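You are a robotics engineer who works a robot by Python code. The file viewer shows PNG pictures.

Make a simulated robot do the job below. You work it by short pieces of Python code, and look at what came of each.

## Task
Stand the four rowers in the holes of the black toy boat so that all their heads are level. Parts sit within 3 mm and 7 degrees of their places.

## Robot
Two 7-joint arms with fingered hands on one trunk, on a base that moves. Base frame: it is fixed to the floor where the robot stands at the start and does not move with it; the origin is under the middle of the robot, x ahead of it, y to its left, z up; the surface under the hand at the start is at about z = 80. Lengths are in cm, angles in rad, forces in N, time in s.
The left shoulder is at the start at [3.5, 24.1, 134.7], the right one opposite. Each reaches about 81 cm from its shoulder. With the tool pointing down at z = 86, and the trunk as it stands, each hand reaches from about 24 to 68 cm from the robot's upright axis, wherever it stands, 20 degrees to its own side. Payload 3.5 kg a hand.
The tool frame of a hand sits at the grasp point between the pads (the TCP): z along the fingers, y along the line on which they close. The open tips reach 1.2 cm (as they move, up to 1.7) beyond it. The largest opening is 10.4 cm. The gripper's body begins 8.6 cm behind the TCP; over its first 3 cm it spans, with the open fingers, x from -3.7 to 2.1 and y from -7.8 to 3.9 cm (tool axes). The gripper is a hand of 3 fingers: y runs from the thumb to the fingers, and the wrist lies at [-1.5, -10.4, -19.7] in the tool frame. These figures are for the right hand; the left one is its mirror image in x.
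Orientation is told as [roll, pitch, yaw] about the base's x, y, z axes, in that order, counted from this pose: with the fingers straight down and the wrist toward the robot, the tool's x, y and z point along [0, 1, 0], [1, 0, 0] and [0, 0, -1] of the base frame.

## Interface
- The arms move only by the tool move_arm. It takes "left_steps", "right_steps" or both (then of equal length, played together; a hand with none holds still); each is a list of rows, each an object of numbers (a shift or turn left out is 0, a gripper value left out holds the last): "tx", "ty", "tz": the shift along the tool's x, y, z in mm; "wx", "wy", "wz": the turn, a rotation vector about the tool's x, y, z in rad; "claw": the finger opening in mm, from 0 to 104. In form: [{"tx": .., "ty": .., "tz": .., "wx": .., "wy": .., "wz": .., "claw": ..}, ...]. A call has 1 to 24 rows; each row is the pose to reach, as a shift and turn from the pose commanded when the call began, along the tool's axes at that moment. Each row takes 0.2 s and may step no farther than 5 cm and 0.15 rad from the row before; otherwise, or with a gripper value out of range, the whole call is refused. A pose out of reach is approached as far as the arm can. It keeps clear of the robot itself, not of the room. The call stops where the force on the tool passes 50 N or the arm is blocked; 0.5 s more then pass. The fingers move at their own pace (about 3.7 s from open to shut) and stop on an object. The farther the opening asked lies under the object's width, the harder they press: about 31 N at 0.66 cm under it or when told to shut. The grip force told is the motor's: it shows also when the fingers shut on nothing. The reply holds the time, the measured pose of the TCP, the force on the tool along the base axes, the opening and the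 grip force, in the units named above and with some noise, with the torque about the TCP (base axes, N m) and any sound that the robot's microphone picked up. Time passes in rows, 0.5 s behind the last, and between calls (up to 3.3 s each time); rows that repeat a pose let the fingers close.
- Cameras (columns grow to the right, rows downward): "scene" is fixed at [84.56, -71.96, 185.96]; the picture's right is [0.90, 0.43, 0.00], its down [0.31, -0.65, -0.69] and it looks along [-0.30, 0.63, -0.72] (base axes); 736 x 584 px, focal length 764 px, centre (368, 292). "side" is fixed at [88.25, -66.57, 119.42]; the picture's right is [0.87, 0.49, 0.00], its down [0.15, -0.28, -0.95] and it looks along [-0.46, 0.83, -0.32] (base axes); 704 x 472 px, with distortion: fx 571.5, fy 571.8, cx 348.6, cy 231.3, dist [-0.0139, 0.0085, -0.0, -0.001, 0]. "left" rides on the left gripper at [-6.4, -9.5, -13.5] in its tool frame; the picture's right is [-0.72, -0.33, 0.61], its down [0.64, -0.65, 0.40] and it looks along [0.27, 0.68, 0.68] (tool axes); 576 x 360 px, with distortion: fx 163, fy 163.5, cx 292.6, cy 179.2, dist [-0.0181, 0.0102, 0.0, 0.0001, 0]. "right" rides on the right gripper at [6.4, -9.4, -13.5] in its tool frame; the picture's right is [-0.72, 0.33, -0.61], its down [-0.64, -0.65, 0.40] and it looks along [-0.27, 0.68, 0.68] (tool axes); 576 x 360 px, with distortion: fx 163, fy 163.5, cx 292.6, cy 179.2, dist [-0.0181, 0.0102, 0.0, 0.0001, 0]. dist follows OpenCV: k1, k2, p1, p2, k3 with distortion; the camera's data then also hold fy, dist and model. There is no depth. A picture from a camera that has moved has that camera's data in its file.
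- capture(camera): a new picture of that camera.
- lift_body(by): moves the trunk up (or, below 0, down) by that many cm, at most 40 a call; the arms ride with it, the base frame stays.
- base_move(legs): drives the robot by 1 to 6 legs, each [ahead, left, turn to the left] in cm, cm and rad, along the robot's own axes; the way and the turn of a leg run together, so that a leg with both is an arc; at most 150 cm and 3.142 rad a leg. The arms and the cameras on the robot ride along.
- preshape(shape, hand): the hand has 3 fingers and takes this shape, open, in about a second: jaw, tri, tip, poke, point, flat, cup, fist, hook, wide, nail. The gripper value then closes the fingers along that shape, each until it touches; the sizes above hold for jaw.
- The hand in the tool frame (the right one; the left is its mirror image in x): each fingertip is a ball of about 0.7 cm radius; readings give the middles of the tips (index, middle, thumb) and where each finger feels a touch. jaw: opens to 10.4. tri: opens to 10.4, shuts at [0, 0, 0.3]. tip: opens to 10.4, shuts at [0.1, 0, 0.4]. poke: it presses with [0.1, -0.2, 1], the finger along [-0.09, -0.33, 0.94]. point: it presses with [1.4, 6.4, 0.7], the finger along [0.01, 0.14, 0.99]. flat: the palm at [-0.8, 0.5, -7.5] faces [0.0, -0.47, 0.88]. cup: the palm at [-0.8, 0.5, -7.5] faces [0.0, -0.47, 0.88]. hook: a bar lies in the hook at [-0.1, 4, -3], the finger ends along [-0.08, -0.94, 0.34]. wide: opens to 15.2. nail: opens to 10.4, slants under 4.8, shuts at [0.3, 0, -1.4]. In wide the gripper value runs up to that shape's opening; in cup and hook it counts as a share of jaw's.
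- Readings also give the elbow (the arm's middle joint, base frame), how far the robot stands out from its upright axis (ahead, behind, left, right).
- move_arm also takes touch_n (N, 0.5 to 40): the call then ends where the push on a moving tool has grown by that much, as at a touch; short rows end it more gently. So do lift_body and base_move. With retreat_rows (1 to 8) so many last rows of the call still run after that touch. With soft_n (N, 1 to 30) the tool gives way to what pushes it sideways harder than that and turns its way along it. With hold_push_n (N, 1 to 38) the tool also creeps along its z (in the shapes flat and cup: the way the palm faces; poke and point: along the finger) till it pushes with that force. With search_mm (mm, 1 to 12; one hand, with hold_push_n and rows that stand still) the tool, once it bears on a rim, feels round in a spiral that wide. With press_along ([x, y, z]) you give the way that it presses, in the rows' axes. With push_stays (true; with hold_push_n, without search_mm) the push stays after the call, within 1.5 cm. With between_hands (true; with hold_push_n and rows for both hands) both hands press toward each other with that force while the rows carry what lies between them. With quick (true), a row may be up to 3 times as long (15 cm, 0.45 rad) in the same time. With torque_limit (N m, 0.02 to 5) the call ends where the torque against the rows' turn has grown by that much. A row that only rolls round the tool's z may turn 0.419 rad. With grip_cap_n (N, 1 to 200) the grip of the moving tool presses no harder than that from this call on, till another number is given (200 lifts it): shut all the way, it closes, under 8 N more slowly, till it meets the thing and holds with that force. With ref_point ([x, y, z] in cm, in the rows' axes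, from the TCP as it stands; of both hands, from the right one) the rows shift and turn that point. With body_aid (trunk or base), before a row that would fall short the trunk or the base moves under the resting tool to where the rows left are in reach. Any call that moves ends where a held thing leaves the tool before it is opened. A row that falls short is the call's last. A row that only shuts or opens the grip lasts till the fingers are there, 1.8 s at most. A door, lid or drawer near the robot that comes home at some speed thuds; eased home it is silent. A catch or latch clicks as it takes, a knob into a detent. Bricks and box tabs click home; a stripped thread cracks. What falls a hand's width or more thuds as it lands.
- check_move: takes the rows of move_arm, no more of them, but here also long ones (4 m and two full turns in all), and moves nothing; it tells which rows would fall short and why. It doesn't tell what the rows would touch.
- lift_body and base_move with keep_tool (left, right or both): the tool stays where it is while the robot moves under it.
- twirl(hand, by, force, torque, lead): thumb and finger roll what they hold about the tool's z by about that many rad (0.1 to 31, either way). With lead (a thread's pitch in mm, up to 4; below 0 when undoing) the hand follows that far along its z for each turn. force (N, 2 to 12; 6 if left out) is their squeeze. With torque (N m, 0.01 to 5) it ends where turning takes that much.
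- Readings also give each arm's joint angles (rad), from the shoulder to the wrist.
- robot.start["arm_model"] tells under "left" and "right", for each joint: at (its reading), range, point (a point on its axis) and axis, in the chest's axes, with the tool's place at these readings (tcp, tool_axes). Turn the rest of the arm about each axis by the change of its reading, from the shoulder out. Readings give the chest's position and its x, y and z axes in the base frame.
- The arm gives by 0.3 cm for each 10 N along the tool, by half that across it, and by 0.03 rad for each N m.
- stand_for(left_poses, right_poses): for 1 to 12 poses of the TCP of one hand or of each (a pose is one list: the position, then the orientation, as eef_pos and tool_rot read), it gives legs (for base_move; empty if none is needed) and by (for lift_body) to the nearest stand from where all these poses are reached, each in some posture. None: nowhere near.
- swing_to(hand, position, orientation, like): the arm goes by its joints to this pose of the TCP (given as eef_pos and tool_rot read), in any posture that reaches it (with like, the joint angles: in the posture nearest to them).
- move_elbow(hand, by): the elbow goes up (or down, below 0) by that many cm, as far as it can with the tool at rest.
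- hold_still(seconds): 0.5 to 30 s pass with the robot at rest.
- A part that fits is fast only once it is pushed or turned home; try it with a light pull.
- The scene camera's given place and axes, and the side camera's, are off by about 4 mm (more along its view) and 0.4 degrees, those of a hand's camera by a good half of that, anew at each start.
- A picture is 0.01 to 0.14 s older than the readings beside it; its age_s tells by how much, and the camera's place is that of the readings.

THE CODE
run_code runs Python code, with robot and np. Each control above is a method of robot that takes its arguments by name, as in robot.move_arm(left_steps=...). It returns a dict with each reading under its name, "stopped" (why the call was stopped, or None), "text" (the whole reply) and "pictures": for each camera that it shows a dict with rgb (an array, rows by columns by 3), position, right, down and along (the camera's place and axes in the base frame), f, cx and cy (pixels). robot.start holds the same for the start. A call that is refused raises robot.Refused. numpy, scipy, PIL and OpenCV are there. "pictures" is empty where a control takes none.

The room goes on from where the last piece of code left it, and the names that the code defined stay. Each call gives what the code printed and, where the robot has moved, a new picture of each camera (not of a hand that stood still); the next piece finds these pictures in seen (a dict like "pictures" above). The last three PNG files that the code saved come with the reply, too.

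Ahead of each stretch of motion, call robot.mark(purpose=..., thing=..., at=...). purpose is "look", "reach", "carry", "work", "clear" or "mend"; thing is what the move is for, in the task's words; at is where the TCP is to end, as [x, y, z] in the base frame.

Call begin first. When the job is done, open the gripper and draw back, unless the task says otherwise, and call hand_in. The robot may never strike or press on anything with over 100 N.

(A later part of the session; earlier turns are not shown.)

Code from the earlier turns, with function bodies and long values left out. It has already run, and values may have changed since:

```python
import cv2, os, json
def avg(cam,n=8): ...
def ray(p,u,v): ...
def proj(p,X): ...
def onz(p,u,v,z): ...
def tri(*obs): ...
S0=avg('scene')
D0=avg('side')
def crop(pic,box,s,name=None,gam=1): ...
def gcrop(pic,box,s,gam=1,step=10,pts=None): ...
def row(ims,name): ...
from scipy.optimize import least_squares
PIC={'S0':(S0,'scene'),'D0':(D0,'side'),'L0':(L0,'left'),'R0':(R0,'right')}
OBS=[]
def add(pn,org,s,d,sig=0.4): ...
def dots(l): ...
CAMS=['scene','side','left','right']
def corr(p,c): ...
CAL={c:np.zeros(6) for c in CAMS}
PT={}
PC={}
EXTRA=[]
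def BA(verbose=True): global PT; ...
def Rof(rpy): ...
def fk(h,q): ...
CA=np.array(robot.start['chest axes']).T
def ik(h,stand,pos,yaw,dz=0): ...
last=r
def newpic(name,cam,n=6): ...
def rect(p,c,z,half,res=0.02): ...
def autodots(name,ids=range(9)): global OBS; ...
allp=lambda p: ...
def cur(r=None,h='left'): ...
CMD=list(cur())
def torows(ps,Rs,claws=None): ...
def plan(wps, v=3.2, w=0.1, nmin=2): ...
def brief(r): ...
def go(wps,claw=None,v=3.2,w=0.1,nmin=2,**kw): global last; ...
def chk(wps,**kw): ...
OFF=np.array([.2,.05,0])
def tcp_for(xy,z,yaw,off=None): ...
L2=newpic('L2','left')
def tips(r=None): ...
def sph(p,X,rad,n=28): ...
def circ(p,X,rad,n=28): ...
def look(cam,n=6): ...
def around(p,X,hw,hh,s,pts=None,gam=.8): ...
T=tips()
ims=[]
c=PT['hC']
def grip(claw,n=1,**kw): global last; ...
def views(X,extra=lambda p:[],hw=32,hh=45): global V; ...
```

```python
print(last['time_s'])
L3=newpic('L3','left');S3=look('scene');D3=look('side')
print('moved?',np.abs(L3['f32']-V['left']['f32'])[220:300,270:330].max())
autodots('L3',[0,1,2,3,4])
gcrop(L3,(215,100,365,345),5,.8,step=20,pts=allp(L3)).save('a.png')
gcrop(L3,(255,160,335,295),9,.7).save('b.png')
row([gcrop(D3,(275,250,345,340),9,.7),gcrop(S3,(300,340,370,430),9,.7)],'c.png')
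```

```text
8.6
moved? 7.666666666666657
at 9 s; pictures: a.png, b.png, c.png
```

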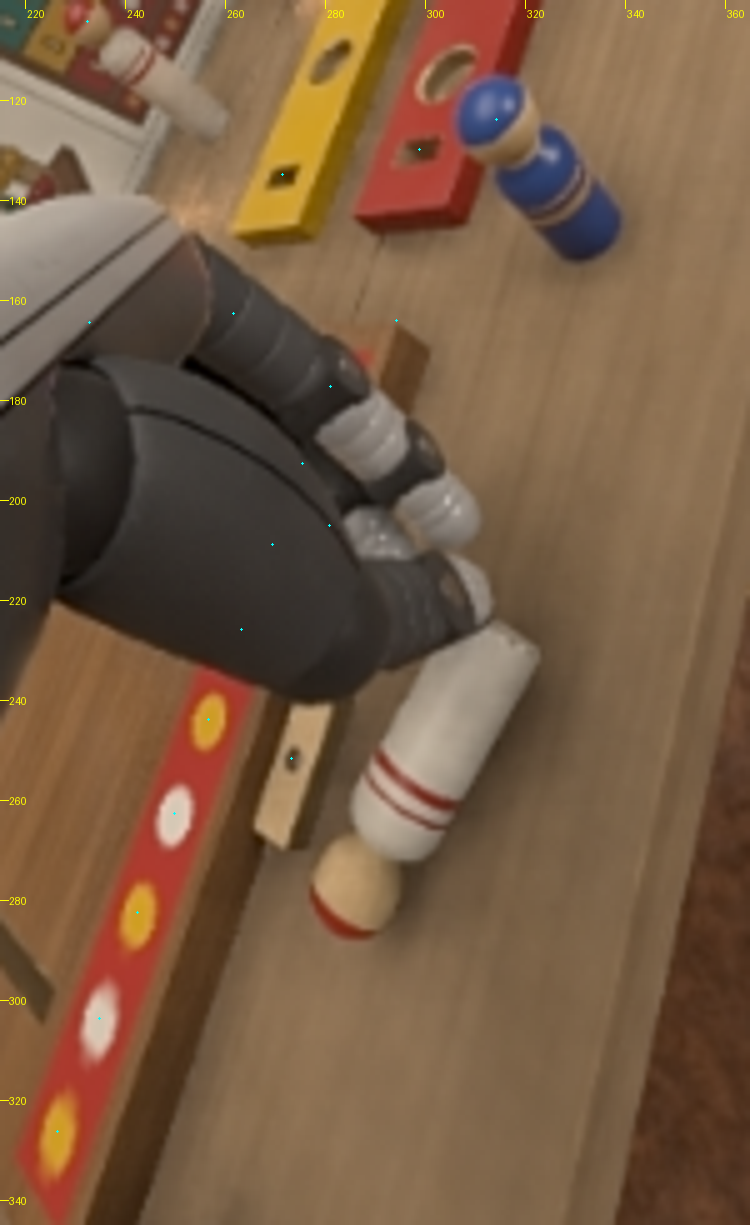

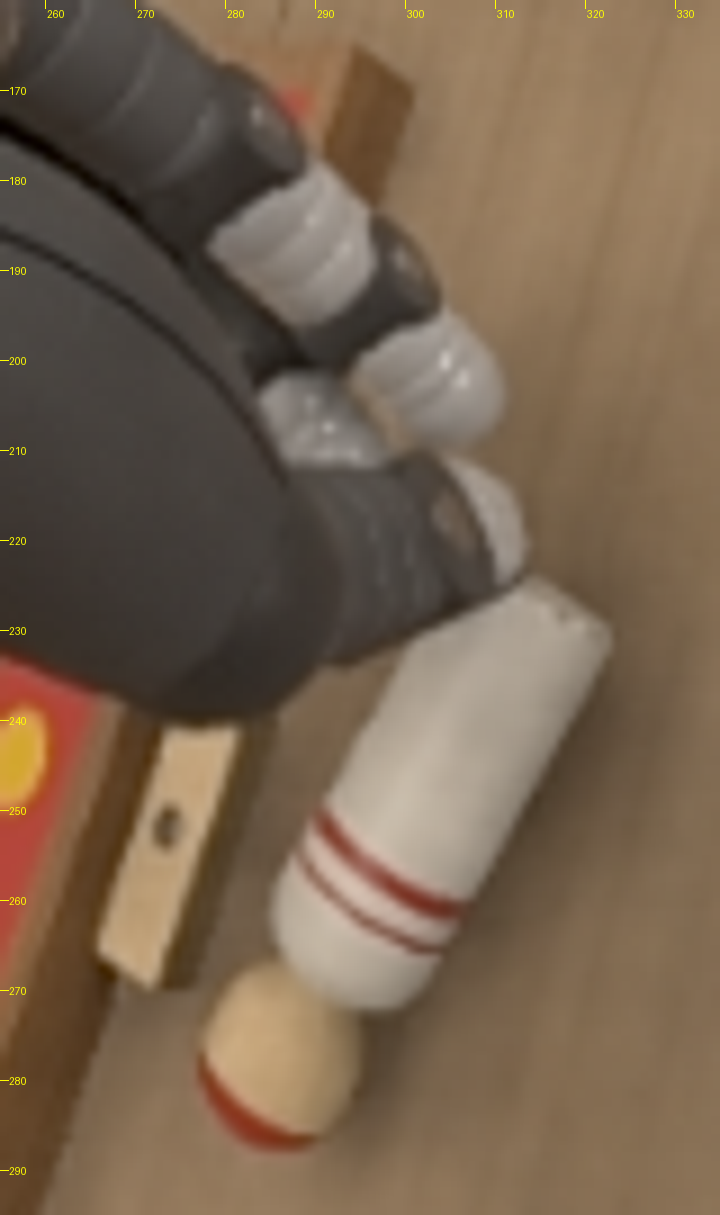

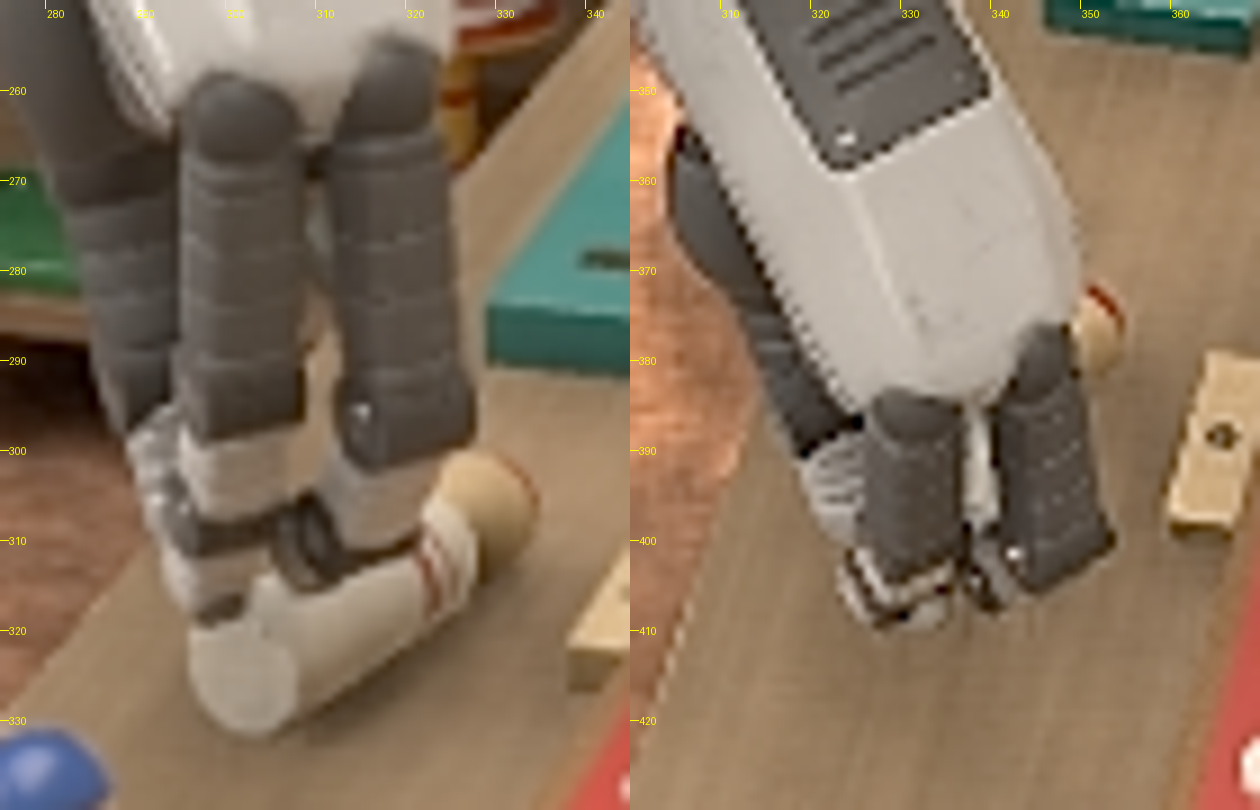

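```python
add('L3',(215,100),5,dict(hBl=(497,120),y1=(282,175),r1=(418,150),sl=(293,759)),.3)
OBS+= [['L3','lh',286.2,277.2,.4],['D0','lh',328.4,306.3,.5],['S0','lh',349.2,377.2,.7]]
BA(['hC','sl','lh'])
L3=PC['L3'];S=PC['S0'];D=PC['D0']
p3,R3=cur();tf=lambda X:(X-p3)@R3
print('old place in tool',tf(PT['hC']))
print('base face',onz(D,302,325.6,PT['lh'][2]))
def onx(p,u,v,x):
    o,d=ray(p,u,v);o=tf(o);d=d@R3;return o+d*(x-o[0])/d[0]
for n,uv in dict(PIP=(279,177),DIP=(295.5,193),tip=(305,203.5)).items():print(n,[onx(L3,*uv,x) for x in(-.4,-.6,-.8,-1)])
def T3(*o):
    X,e=tri(*o);return tf(X),np.array(e)
print('PIP',T3((L3,279,177),(D,302,293.5),(S,332,399)))
print('DIP',T3((L3,295.5,193),(D,300.5,306),(S,329.5,404)))
print('tip',T3((L3,305,203.5),(D,297.8,313.8),(S,327.6,405.3)))
print('mPIP',T3((D,320.3,296),(S,346.5,400)))
print('MCP',T3((D,301.5,264),(S,332,387.5)),T3((D,318,261),(S,345,381)))
print('thumb IP',T3((L3,301,219),(D,295,297),(S,324,389)))
print('cam in tool',tf(L3['position']),tf(S['position']),tf(D['position']))
row([gcrop(D0,(185,0,315,130),5,.6),gcrop(D3,(55,20,150,185),5,.6)],'a.png')
gcrop(S0,(215,215,345,340),8,.6).save('b.png')
gcrop(D0,(305,10,400,110),10,.6).save('c.png')
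```

```text
cost 24.847979982263976 398 171
scene [ 0.16 -0.34 -0.02] [0.21 0.26 0.21]
side [-0.38  0.11  0.11] [ 0.06  0.16 -0.05]
left [ 0.03  0.02 -0.07] [-0.13  0.06  0.28]
right [-0.15 -0.05 -0.16] [-0.18 -0.03  0.04]
hC [47.77 -6.67 86.58] [0.13 0.11 0.18]
lh [47.29  0.55 80.97] [0.14 0.13 0.19]
sl [50.91 -0.32 80.77] [0.14 0.12 0.18]
 out R1 hBl [-0.36 -1.26]
old place in tool [ 0.29  0.11 -2.15]
base face [47.13 -6.38 80.97]
PIP [array([-0.4 ,  4.11, -1.53]), array([-0.6 ,  3.67, -1.91]), array([-0.8 ,  3.22, -2.3 ]), array([-1.  ,  2.78, -2.69])]
DIP [array([-0.4 ,  2.64,  0.8 ]), array([-0.6 ,  2.24,  0.34]), array([-0.8 ,  1.84, -0.13]), array([-1.  ,  1.45, -0.59])]
tip [array([-0.4 ,  1.47,  2.02]), array([-0.6 ,  1.11,  1.51]), array([-0.8 ,  0.75,  1.01]), array([-1.  ,  0.39,  0.51])]
PIP (array([-1.15,  2.39, -3.02]), array([0.02, 0.02, 0.04]))
DIP (array([-1.01,  1.44, -0.66]), array([0.04, 0.1 , 0.08]))
tip (array([-0.92,  0.6 ,  0.8 ]), array([0.04, 0.04, 0.03]))
mPIP (array([ 0.81,  3.71, -2.67]), array([0.05, 0.05]))
MCP (array([-1.7 ,  3.52, -7.71]), array([0., 0.])) (array([ 0.63,  3.66, -7.68]), array([0., 0.]))
thumb IP (array([-0.26, -1.51, -0.69]), array([0.12, 0.04, 0.11]))
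cam in tool [ -6.46  -9.41 -13.26] [ -39.04   63.65 -101.78] [-33.09  64.13 -34.86]
at 9 s; pictures: a.png, b.png, c.png
```

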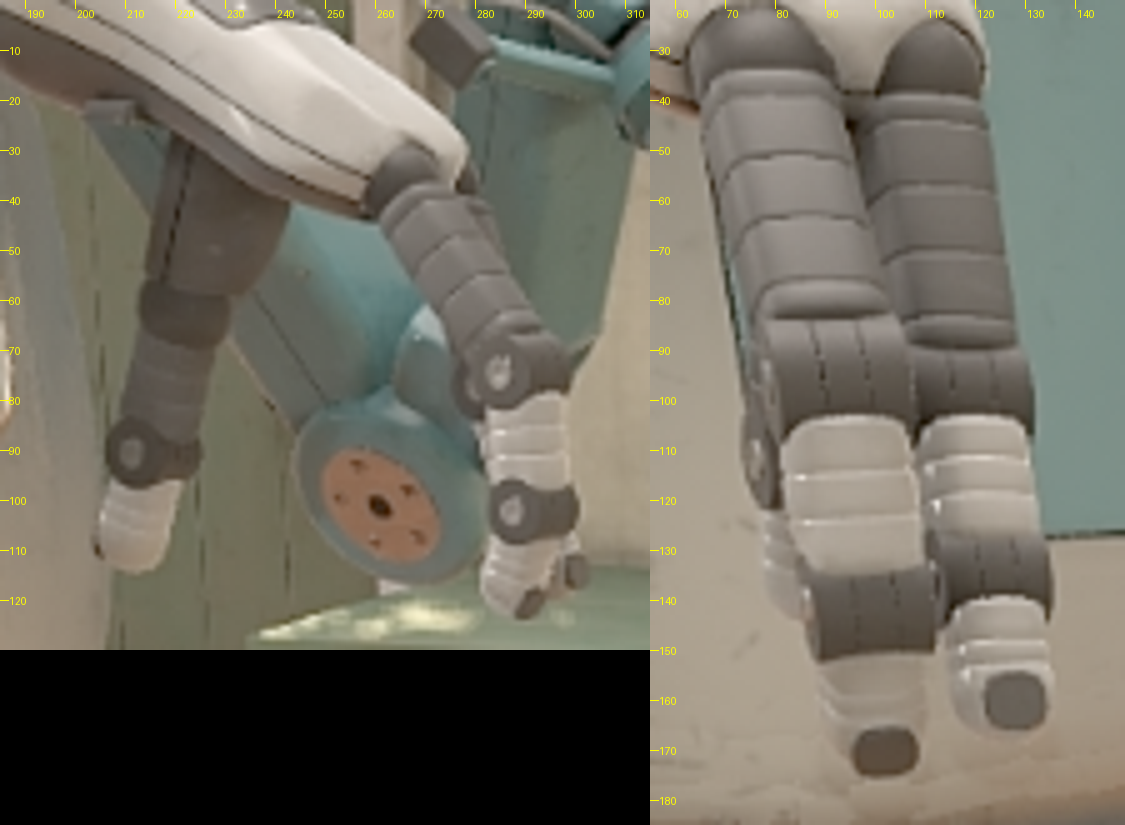

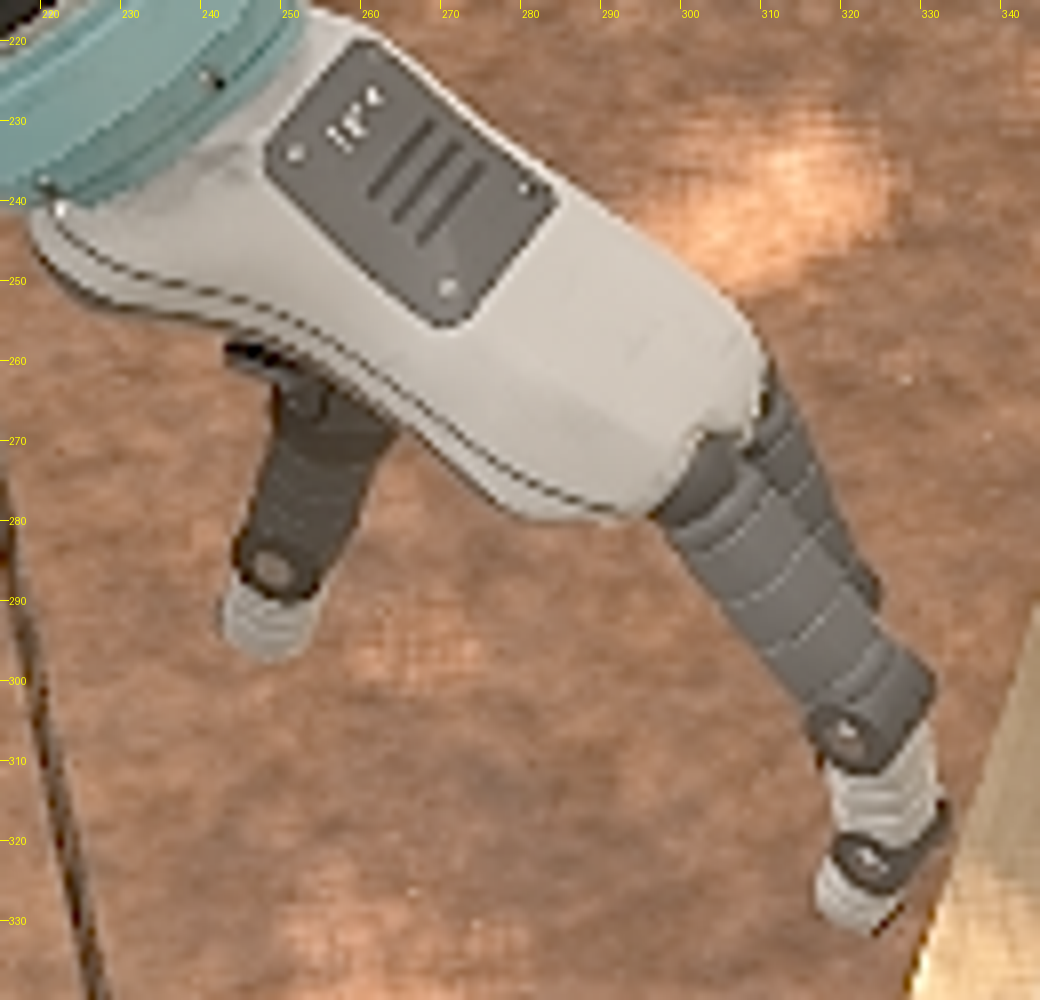

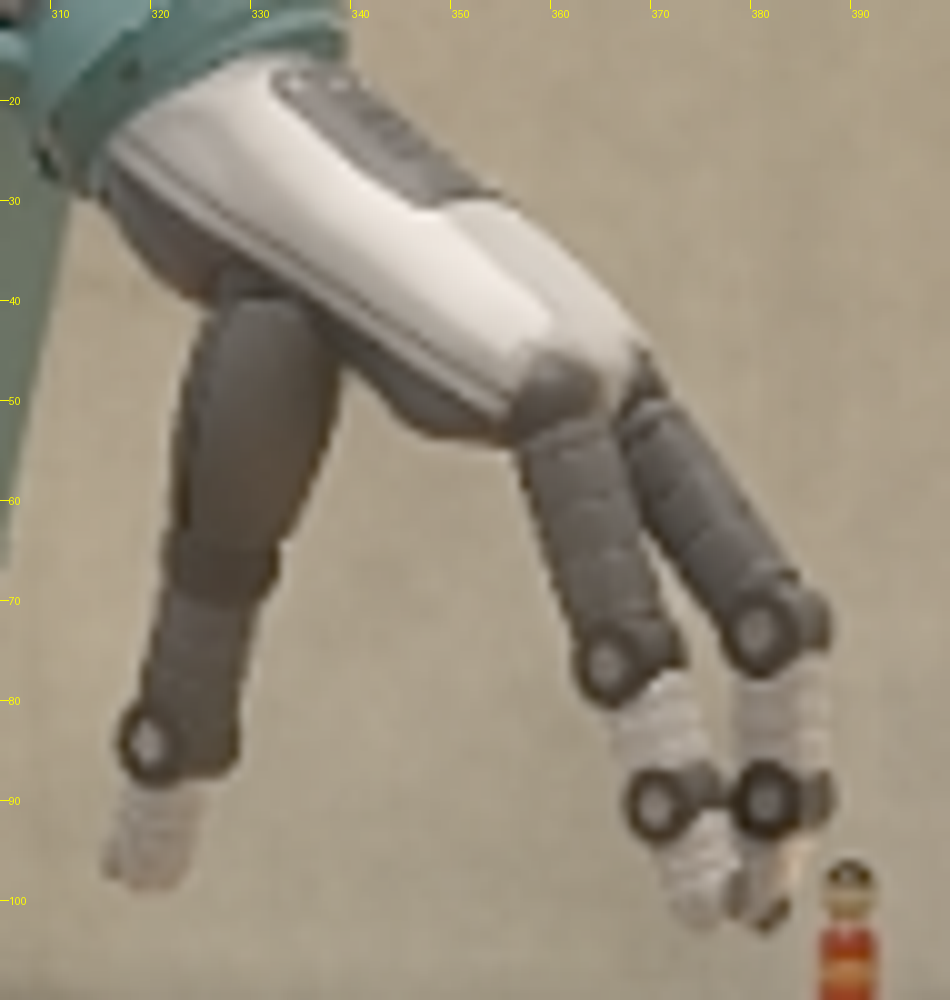

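```python
np.set_printoptions(precision=3,suppress=True)
RD={'L0':([36.68,26.51,109.97],[-.001,0,.001]),'L1':([61.18,1.44,109.83],[0,0,-.499]),'L2':([47.64,-6.77,89.58],[0,0,-.499]),'L3':([47.53,-6.87,84.43],[0,0,-.501]),'R0':([45.49,-12.73,111.91],[-.001,0,.001]),'R1':([49.96,-37.3,111.72],[-.002,.002,-.5])}
for n,(p,e) in RD.items():
    q=PIC[n][0];R=Rof(e);print(n,(q['position']-p)@R,q['right']@R,q['along']@R)
print(last['pictures']['left']['position'],seen['left']['position'],PIC['L3'][0]['position'])
print(last['text'])
print(os.listdir('.'))
```

```text
L0 [ -6.484  -9.406 -13.354] [-0.718 -0.327  0.614] [0.269 0.684 0.678]
L1 [ -6.545  -9.439 -13.53 ] [-0.719 -0.327  0.614] [0.269 0.683 0.679]
L2 [ -6.458  -9.384 -13.34 ] [-0.718 -0.327  0.614] [0.268 0.685 0.678]
L3 [ -6.441  -9.368 -13.24 ] [-0.719 -0.325  0.614] [0.27  0.684 0.678]
R0 [  6.246  -9.584 -13.456] [-0.721  0.327 -0.611] [-0.267  0.683  0.68 ]
R1 [  6.356  -9.451 -13.704] [-0.72   0.326 -0.613] [-0.267  0.685  0.678]
Traceback (most recent call last):
  File "code19", line 6, in <module>
    print(last['pictures']['left']['position'],seen['left']['position'],PIC['L3'][0]['position'])
          ~~~~~~~~~~~~~~~~^^^^^^^^
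KeyError: 'left'
at 9 s; pictures: none, as the robot has not moved
```

```python
C1=np.array([[0.8769, -0.4788, -0.0426], [0.4792, 0.8777, 0.0001], [0.0374, -0.0205, 0.9991]]);c1=np.array([17.63,-4.88,134.88]);c0=np.array(robot.start['chest position'])
for a,b in(('L0','L1'),('R0','R1')):
    print('cam',CA.T@(PIC[a][0]['position']-c0),C1@(PIC[b][0]['position']-c1))
    print('eef',CA.T@(RD[a][0]-c0),C1@(RD[b][0]-c1))
for n in RD:
    if n[0]=='L':print(n,PIC[n][0]['position']-Rof(RD[n][1])@[-6.44,-9.46,-13.46],RD[n][0])
print(seen['left']['position'],PIC['L3'][0]['position'])
print(last['text'])
```

```text
cam [ 26.323  19.99  -10.473] [ 26.228  19.863 -10.412]
eef [ 36.275  26.47  -23.427] [ 36.23   26.414 -23.528]
cam [34.85  -6.52  -8.083] [34.861 -6.578 -7.97 ]
eef [ 44.996 -12.77  -21.118] [ 44.859 -12.965 -21.265]
L0 [ 36.734  26.466 109.864] [36.68, 26.51, 109.97]
L1 [ 61.148   1.338 109.9  ] [61.18, 1.44, 109.83]
L2 [47.698 -6.822 89.46 ] [47.64, -6.77, 89.58]
L3 [47.611 -6.915 84.21 ] [47.53, -6.87, 84.43]
[36.22 -8.02 97.67] [36.22 -8.02 97.67]
time_s: 8.6
left_eef_pos: [47.53, -6.87, 84.43]
left_tool_rot: [0.0, 0.0, -0.501]
left_wrist_force: [-0.7, -0.5, -0.5]
left_mean force: [-0.01, 0.17, 0.1]
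left_torque: [-0.03, 0.0, 0.0]
left_finger_gap: 0.66
left_finger_force: 0.1
left_shape: jaw
left_fingertips: [[-0.58, 0.58, 0.33], [1.08, 0.72, 0.34], [-0.01, -1.06, 0.23]]
left_joint angles: [-0.314, 0.255, -0.564, 2.03, -0.389, -1.079, 0.71]
left_elbow: [26.62, 24.31, 106.07]
right_eef_pos: [49.93, -37.28, 111.76]
right_tool_rot: [-0.002, 0.0, -0.5]
right_wrist_force: [-1.3, 0.0, -0.5]
right_mean force: [0.1, 0.14, -0.07]
right_torque: [-0.02, -0.01, -0.03]
right_finger_gap: 10.38
right_finger_force: 0.1
right_shape: jaw
right_fingertips: [[0.57, 5.77, 0.36], [-1.01, 5.93, 0.41], [0.04, -5.92, 0.2]]
right_joint angles: [0.663, 0.257, -0.553, 2.133, 0.222, -1.965, 0.66]
right_elbow: [21.55, -41.46, 112.05]
left joints allow a turn about the tool's z of: [5.236, -0.349]
trunk travel left (down, up): [-44.2, 31.2]
robot x, y, heading: [15.74, -4.16, -0.505]
stands out: [53.1, 24.0, 36.8, 36.9]
chest position: [17.6, -4.84, 134.88]
chest axes: [[0.8768, -0.4791, -0.042], [0.4795, 0.8775, 0.0], [0.0369, -0.0201, 0.9991]]
stopped in row 1 (left hand): the held thing left the tool; the commanded pose is now the measured one
at 9 s; pictures: none, as the robot has not moved
```

```python
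np.set_printoptions(precision=2,suppress=True)
CAMT=np.array([-6.45,-9.43,-13.42])
def BA(verbose=True):
    global PT
    from collections import Counter
    cnt=Counter(o[1] for o in OBS);names=sorted(n for n in cnt if cnt[n]>1)
    obs=[o for o in OBS if o[1] in names]
    hp=[n for n in PIC if PIC[n][1] in('left','right')]
    X0=[PT[n] if n in PT else tri(*[(corr(PIC[o[0]][0],CAL[PIC[o[0]][1]]),o[2],o[3]) for o in obs if o[1]==n])[0] for n in names]
    x0=np.concatenate([CAL[c] for c in CAMS]+[np.zeros(6*len(hp))]+X0)
    by={pn:[o for o in obs if o[0]==pn] for pn in PIC}
    def un(x):
        return {c:x[6*i:6*i+6] for i,c in enumerate(CAMS)},{n:x[24+6*i:30+6*i] for i,n in enumerate(hp)},dict(zip(names,x[24+6*len(hp):].reshape(-1,3)))
    def res(x):
        cal,pp,pt=un(x);r=[]
        for pn,os_ in by.items():
            if not os_:continue
            q=corr(PIC[pn][0],cal[PIC[pn][1]]+pp.get(pn,0))
            a=np.array([o[2:5] for o in os_]);r.append(((proj(q,np.array([pt[o[1]] for o in os_]))-a[:,:2])/a[:,2:]).ravel())
        for c in CAMS:
            s=np.array([.35,.35,.55,.007,.007,.007])*(1 if c in('scene','side') else .65);r.append(cal[c]/s)
        tc={}
        for n in hp:
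            r.append(pp[n]/np.array([.07]*3+[.001]*3))
            if n in RD and n[0]=='L':
                R=Rof(RD[n][1]);tc[n]=(corr(PIC[n][0],pp[n])['position']-R@CAMT,R);r.append((tc[n][0]-RD[n][0])/.09)
        zs=np.array([pt[n][2] for n in names if n[0]=='d' and n[1].isdigit() or n in('cnl','cnr','cfr')]);r.append((zs-zs.mean())/.03)
        zs=np.array([pt[n][2] for n in names if n in('sl','sr','sn','sf')]);r.append((zs-zs.mean())/.03)
        for f in EXTRA:r.append(np.atleast_1d(f(pt,tc)))
        return np.concatenate(r)
    s=least_squares(res,x0,loss='soft_l1',f_scale=2,x_scale='jac')
    cal,pp,pt=un(s.x);CAL.update(cal);PT=pt
    for pn in PIC:PC[pn]=corr(PIC[pn][0],cal[PIC[pn][1]]+pp.get(pn,0))
    for n in hp:
        if n in RD and n[0]=='L':TC[n]=(corr(PIC[n][0],pp[n])['position']-Rof(RD[n][1])@CAMT,Rof(RD[n][1]))
    sd=np.sqrt(np.diag(np.linalg.inv(s.jac.T@s.jac)));sp=un(sd)[2]
    print('cost',s.cost,len(s.fun),len(x0))
    for c in CAMS:print(c,cal[c][:3],np.degrees(cal[c][3:]))
    for n in names:
        if verbose is True or (verbose and any(n.startswith(v) for v in verbose)):print(n,pt[n],sp[n])
    for o in obs:
        e=proj(PC[o[0]],pt[o[1]])[0]-o[2:4]
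        if np.linalg.norm(e)>2.5*o[4]:print(' out',o[0],o[1],e)
TC={}
OBS+=[['L3','it3',305,203.5,.5],['D0','it3',297.8,313.8,.5],['S0','it3',327.6,405.3,.7]]
BA(['it3']);print((PT['it3']-TC['L3'][0])@TC['L3'][1])
def tipc(pt,tc):
    t=(pt['it3']-tc['L3'][0])@tc['L3'][1]-[-.58,.58,.33];return [(t[0]-.03)/.06,(t[1]+.55*t[2])/.15]
EXTRA[:]=[tipc]
BA(['it3','h','lh','H','d4']);print((PT['it3']-TC['L3'][0])@TC['L3'][1],'old rower',(PT['hC']-TC['L3'][0])@TC['L3'][1],TC['L3'][0])
def outline(p,head,a,Ls,rb=1.1,n=12):
    # head: head centre, a: axis toward head, Ls: head centre above base
    a=np.array(a,float);a/=np.linalg.norm(a);b=head-a*Ls
    d=head-p['position'];s=np.cross(a,d);s/=np.linalg.norm(s);f=np.cross(s,a)
    ts=np.linspace(.25,Ls-1.6,n)[:,None];t=np.linspace(0,2*np.pi,20,endpoint=False)[:,None]
    return np.vstack([sph(p,head,1.0,20),proj(p,b+a*ts+rb*s),proj(p,b+a*ts-rb*s),proj(p,b+(rb-.22)*(s*np.cos(t)+f*np.sin(t)))])
lh=PT['lh'];a=[.02,1,0]
row([gcrop(PC['L3'],(265,210,335,295),9,.7,pts=outline(PC['L3'],lh,a,6.55)),gcrop(look('side'),(285,280,345,340),9,.7,pts=outline(PC['D0'],lh,a,6.55))],'a.png')
g=lh+[-.06,-2.85,.5]
chk([(g+[0,0,4],[-.436,0,-.02]),(g,[-.436,0,-.02]),(g+[0,0,5],[-.436,0,-.02]),([57,10,95],[0,0,-.1]),([61,30,101],[.4,0,-.25]),([56,45,99],[.9,0,-.4]),([50.8,49.2,91],[1.135,0,-.45]),([50.8,49.2,88],[1.135,0,-.45])])
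```

```text
cost 25.79956617301253 416 174
scene [ 0.17 -0.38  0.06] [0.19 0.24 0.23]
side [-0.4   0.1   0.18] [ 0.05  0.16 -0.03]
left [ 0.03 -0.01 -0.05] [-0.16  0.11  0.26]
right [-0.17 -0.05 -0.15] [-0.2  -0.03  0.02]
it3 [47.59 -7.97 83.67] [0.16 0.14 0.21]
 out R1 hBl [-0.31 -1.23]
[-0.95  0.51  0.62]
cost 29.194621787045115 418 174
scene [ 0.27 -0.47  0.08] [0.22 0.27 0.12]
side [-0.15  0.05  0.28] [ 0.05  0.12 -0.11]
left [-0.15  0.2  -0.03] [-0.19  0.04  0.2 ]
right [-0.29 -0.19 -0.2 ] [-0.1  -0.09  0.01]
H1 [52.69 40.71 85.59] [0.19 0.23 0.28]
H4 [49.65 53.71 85.53] [0.2  0.29 0.31]
d4 [53.61  0.55 81.64] [0.12 0.09 0.17]
hA [64.73 27.15 89.91] [0.16 0.14 0.19]
hB [74.9  11.36 88.79] [0.15 0.14 0.19]
hBl [ 51.13 -16.91  84.98] [0.11 0.1  0.18]
hC [47.84 -6.42 86.58] [0.11 0.09 0.17]
hD [ 76.68 -19.65  87.73] [0.13 0.13 0.18]
hG [51.65 18.41 84.93] [0.14 0.12 0.19]
hO [57.61 23.82 85.01] [0.15 0.13 0.2 ]
hP [51.6  24.49 85.02] [0.15 0.13 0.2 ]
it3 [47.7  -7.68 83.63] [0.11 0.09 0.17]
lh [47.36  0.81 80.96] [0.12 0.1  0.19]
 out R1 hBl [-0.34 -1.24]
[-0.62  0.47  0.64] old rower [ 0.56 -0.01 -2.31] [47.59 -6.91 84.27]
24 every row is in reach
left fingertips at the last pose, as now bent (base frame): [[51.2, 49.0, 87.2], [51.5, 49.7, 88.8], [50.0, 49.8, 87.8]]
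at 9 s; pictures: scene, side, a.png
```

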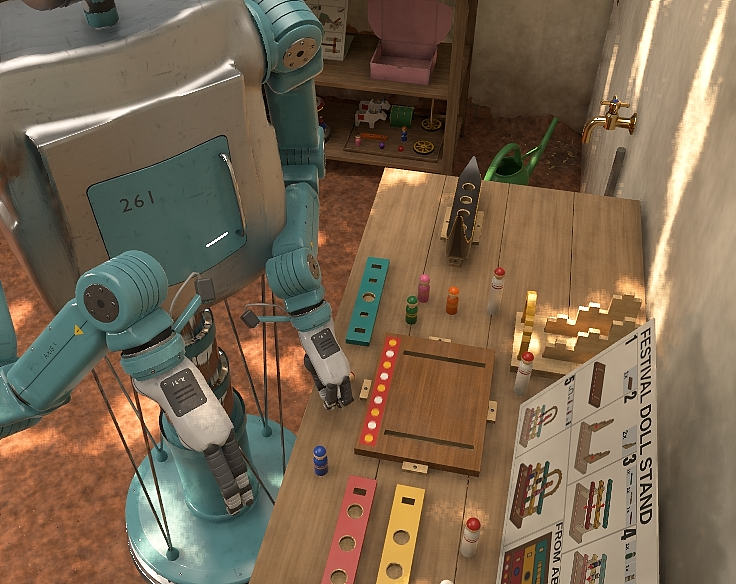

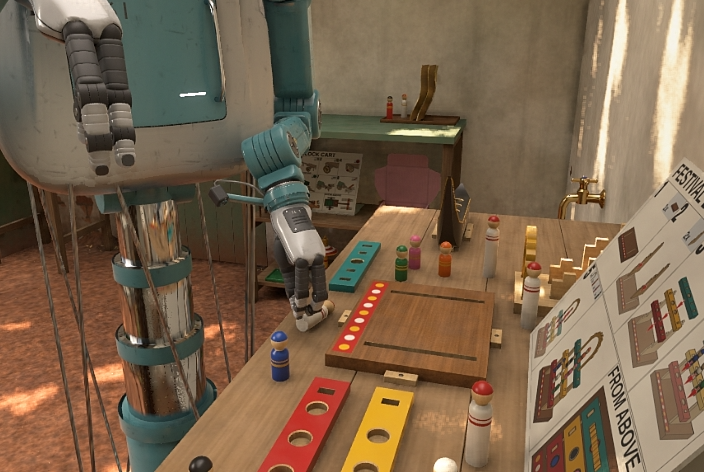

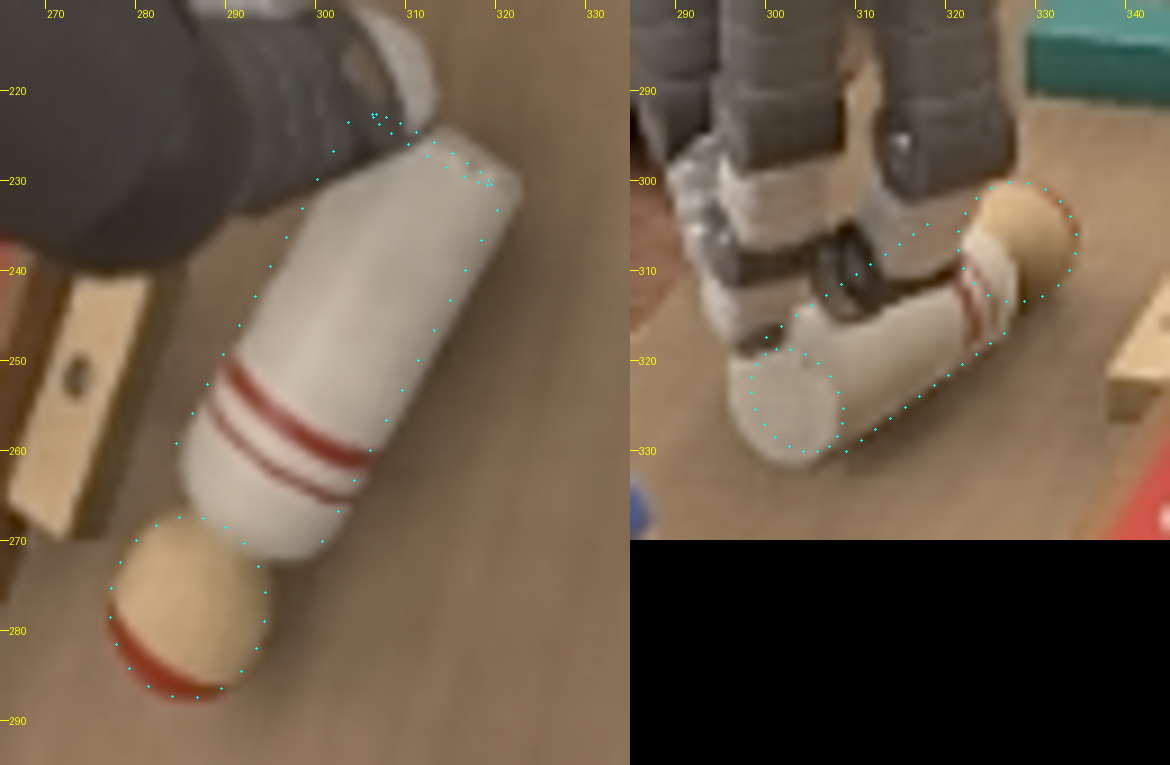

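```python
aC=np.array([.06,1,0]);aC/=np.linalg.norm(aC)
g=lh-aC*2.85;g[2]=81.6
robot.mark(purpose='mend',thing='shortest rower, which tipped over',at=g.tolist())
r=go([([47.4,-5,85.4],[-.2,0,-.3]),(g+[0,0,3.2],[-.436,0,-.06])],claw=33,w=.09)
def handpic(n):
    p=newpic(n,'left');RD[n]=(last['left_eef_pos'],last['left_tool_rot']);print('tcp by camera',PIC[n][0]['position']-cur()[1]@CAMT,'cmd',CMD[0]);return p
L4=handpic('L4')
gcrop(L4,(200,60,400,340),4.5,.8,step=20,pts=np.vstack([allp(L4),outline(L4,lh,aC,6.55)])).save('a.png')
views(cur()[0]-[0,0,2],lambda p:[outline(p,lh,aC,6.55)])
```

```text
stopped: None {'left_eef_pos': [47.03, -2.13, 84.65], 'left_tool_rot': [-0.436, -0.004, -0.062], 'left_wrist_force': [1.0, 0.2, -0.3], 'left_torque': [0.01, -0.03, -0.02], 'left_finger_gap': 3.25, 'left_finger_force': 0.1, 'left_fingertips': [[-0.69, 2.41, 0.36], [1.12, 2.26, 0.42], [0.01, -2.41, 0.27]], 'left_joint angles': [-0.634, 0.222, -0.267, 2.091, -0.309, -0.663, 1.103], 'left_elbow': [19.32, 28.34, 109.76]} chest [17.6, -4.83, 134.88] ["left joints allow a turn about the tool's z of: [5.585, -0.349]"]
tcp by camera [47.01 -2.04 84.86] cmd [47.19 -2.04 84.8 ]
box [307, 337, 371, 427] scale 9
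box [283, 258, 347, 348] scale 9
box [271, 173, 335, 263] scale 9
at 11 s; pictures: scene, left, side, a.png, b.png
```

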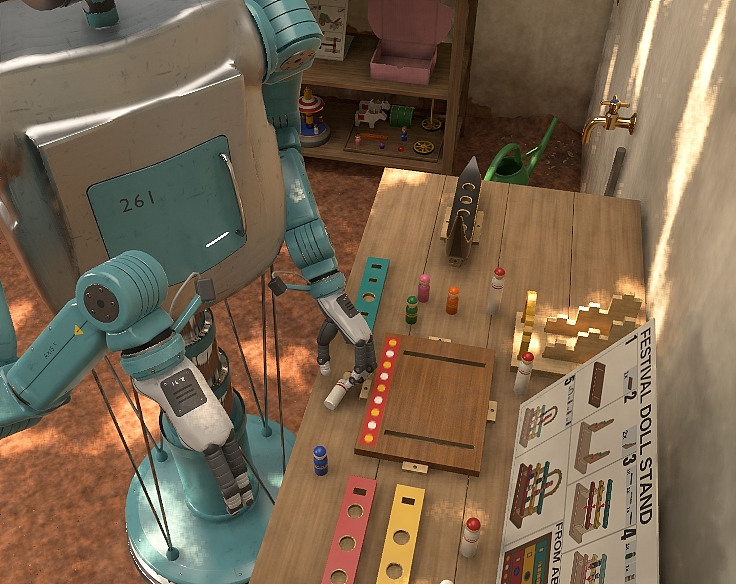

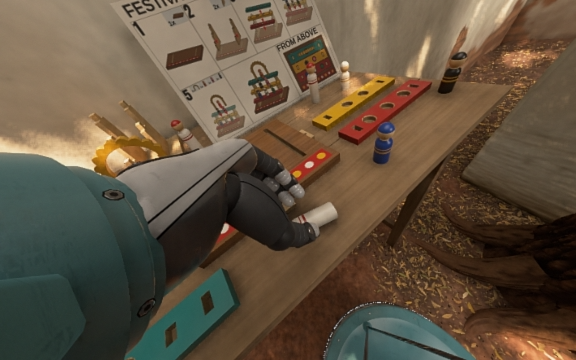

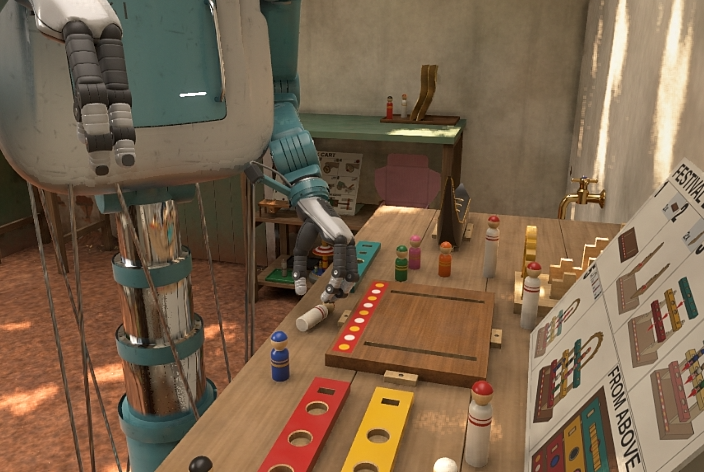

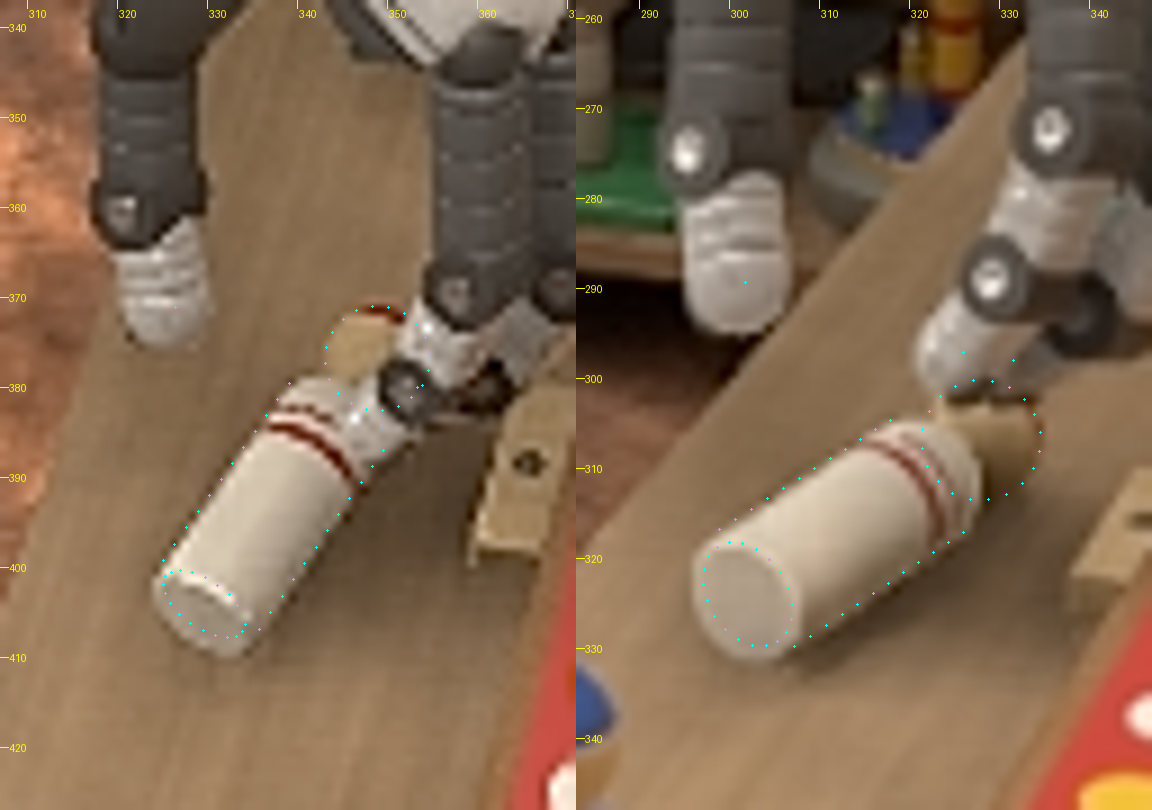

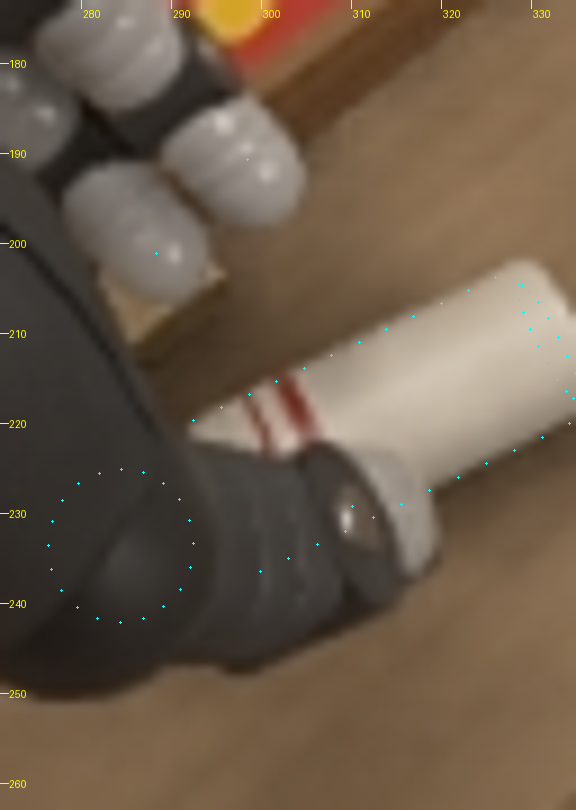

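```python
gcrop(L4,(160,50,420,230),5,.8,step=20).save('a.png')
gcrop(L4,(150,210,260,360),6,.8,step=20,pts=allp(L4)).save('b.png')
for n in ['hB','hD','hBl','y1','y2','r1','r2','t1','t2']:print(n,(proj(L4,PT[n])-[160,50])*5)
```

```text
hB [[ 87.43 377.9 ]]
hD [[753.34  92.14]]
hBl [[1128.01  407.91]]
y1 [[837.39 336.78]]
y2 [[1098.16  159.28]]
r1 [[985.24 393.47]]
r2 [[1267.05  183.59]]
t1 [[ 235.94 1259.72]]
t2 [[  50.4  1420.54]]
at 11 s; pictures: a.png, b.png
```

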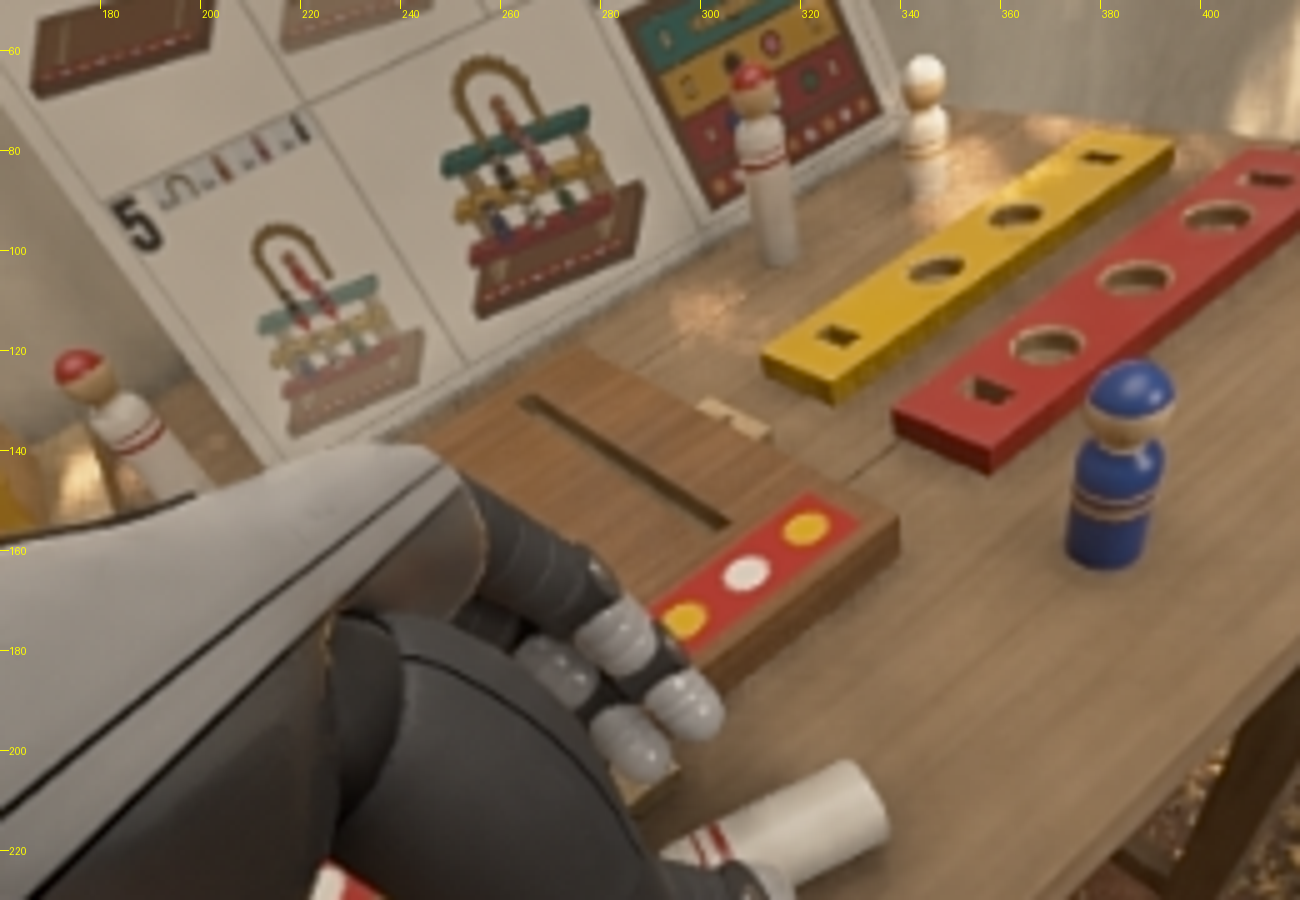

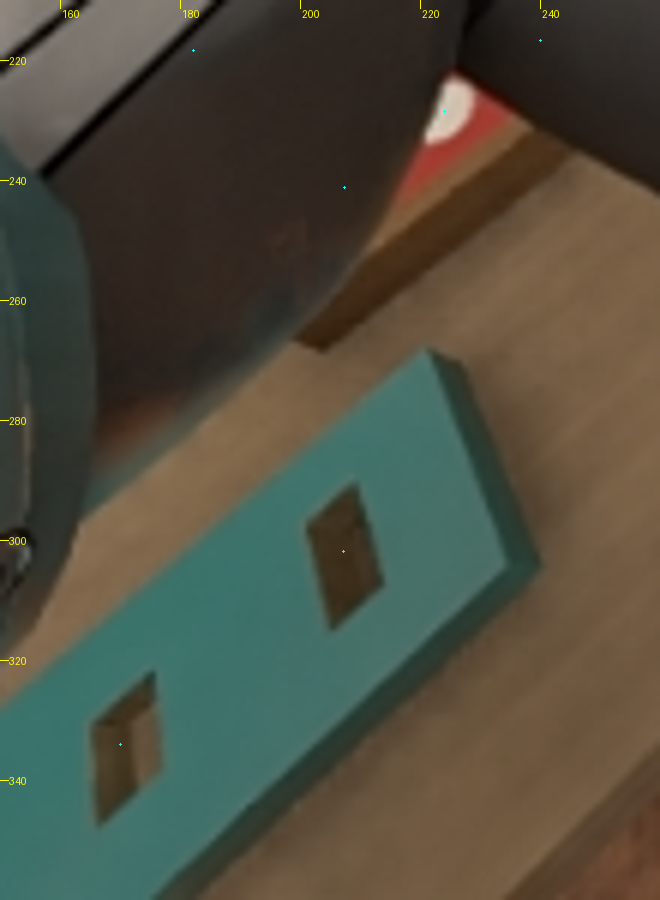

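```python
autodots('L4',[7,8])
add('L4',(160,50),5,dict(hB=(87,377),hD=(754,88),hBl=(1130,403),y1=(839,335),y2=(1101,157),r1=(988,391),r2=(1272,179)),.35)
add('L4',(150,210),6,dict(t1=(344,554),t2=(127,747)),.4)
BA(['h','lh','H','d4']);print((PT['it3']-TC['L3'][0])@TC['L3'][1],TC['L4'][0])
print('table',tri((PC['L4'],160+900/5,50+552/5),(PC['D0'],320+36/7,270+668/7),(PC['L3'],255+416/9,160+172/9)))
lb=tri((PC['D0'],283+(747-576)/9,258+602/9),(PC['S0'],307+198/9,337+617/9),(PC['L4'],160+868/5,50+797/5));print(lb,PT['lh']-lb[0])
```

```text
cost 33.68320365362091 449 180
scene [ 0.27 -0.48  0.03] [0.23 0.28 0.13]
side [-0.15 -0.03  0.25] [ 0.05  0.13 -0.1 ]
left [-0.21  0.14 -0.06] [-0.18  0.04  0.22]
right [-0.23 -0.22 -0.24] [-0.09 -0.07  0.02]
H1 [52.73 40.68 85.67] [0.17 0.22 0.25]
H4 [49.69 53.68 85.61] [0.19 0.29 0.28]
d4 [53.64  0.53 81.72] [0.11 0.08 0.13]
hA [64.76 27.13 89.98] [0.14 0.12 0.16]
hB [74.92 11.35 88.85] [0.14 0.11 0.14]
hBl [ 51.16 -16.93  85.07] [0.1  0.08 0.13]
hC [47.87 -6.44 86.66] [0.1  0.08 0.13]
hD [ 76.71 -19.68  87.83] [0.12 0.1  0.13]
hG [51.68 18.39 85.  ] [0.13 0.11 0.16]
hO [57.64 23.79 85.08] [0.14 0.12 0.16]
hP [51.63 24.46 85.1 ] [0.13 0.12 0.17]
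lh [47.39  0.78 81.04] [0.11 0.09 0.15]
 out R1 hBl [-0.38 -1.35]
[-0.62  0.5   0.56] [47.04 -2.06 84.77]
table (array([ 54.32, -11.4 ,  79.78]), [np.float64(0.719473677029281), np.float64(0.2109751880263953), np.float64(0.7321797308795571)])
(array([47.07, -5.99, 81.03]), [np.float64(0.06369686316781144), np.float64(0.07406627784267925), np.float64(0.010706858987116413)]) [0.32 6.77 0.02]
at 11 s; pictures: none, as the robot has not moved
```

```python
lh=PT['lh'];aC=lh-lb[0];aC[2]=0;aC/=np.linalg.norm(aC);LS={'C':6.75,'D':7.87,'B':8.93,'A':10.03}
r=go([([47.32,-2.05,81.55],[-.436,0,-.05])],v=1.0,touch_n=2.5)
views(cur()[0],lambda p:[outline(p,lh,aC,LS['C'])])
print(V['left']['position'])
```

```text
stopped: stopped in row 6 (left hand): the force on the tool changed by as much as was asked; the commanded pose now lies on the row's line, as far along as the tool got {'left_eef_pos': [47.2, -2.18, 82.01], 'left_tool_rot': [-0.44, 0.001, -0.056], 'left_wrist_force': [-0.9, -0.4, 0.3], 'left_torque': [0.0, -0.03, 0.04], 'left_finger_gap': 3.22, 'left_finger_force': 0.0, 'left_fingertips': [[-0.69, 2.41, 0.36], [1.12, 2.26, 0.42], [0.01, -2.41, 0.27]], 'left_touch': [None, [1.5, 3.26, 0.36], None], 'left_joint angles': [-0.595, 0.216, -0.274, 1.972, -0.34, -0.59, 1.157], 'left_elbow': [20.08, 27.59, 109.32]} chest [17.59, -4.84, 134.84] ['left_touch: [-, [1.5, 3.26, 0.36], -]', "left joints allow a turn about the tool's z of: [5.585, -0.349]", "stopped in row 6 (left hand): the force on the tool changed by as much as was asked; the commanded pose now lies on the row's line, as far along as the tool got"]
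box [308, 340, 372, 430] scale 9
box [284, 263, 348, 353] scale 9
box [267, 165, 331, 255] scale 9
[37.87 -1.55 96.86]
at 13 s; pictures: scene, left, side, a.png, b.png
```

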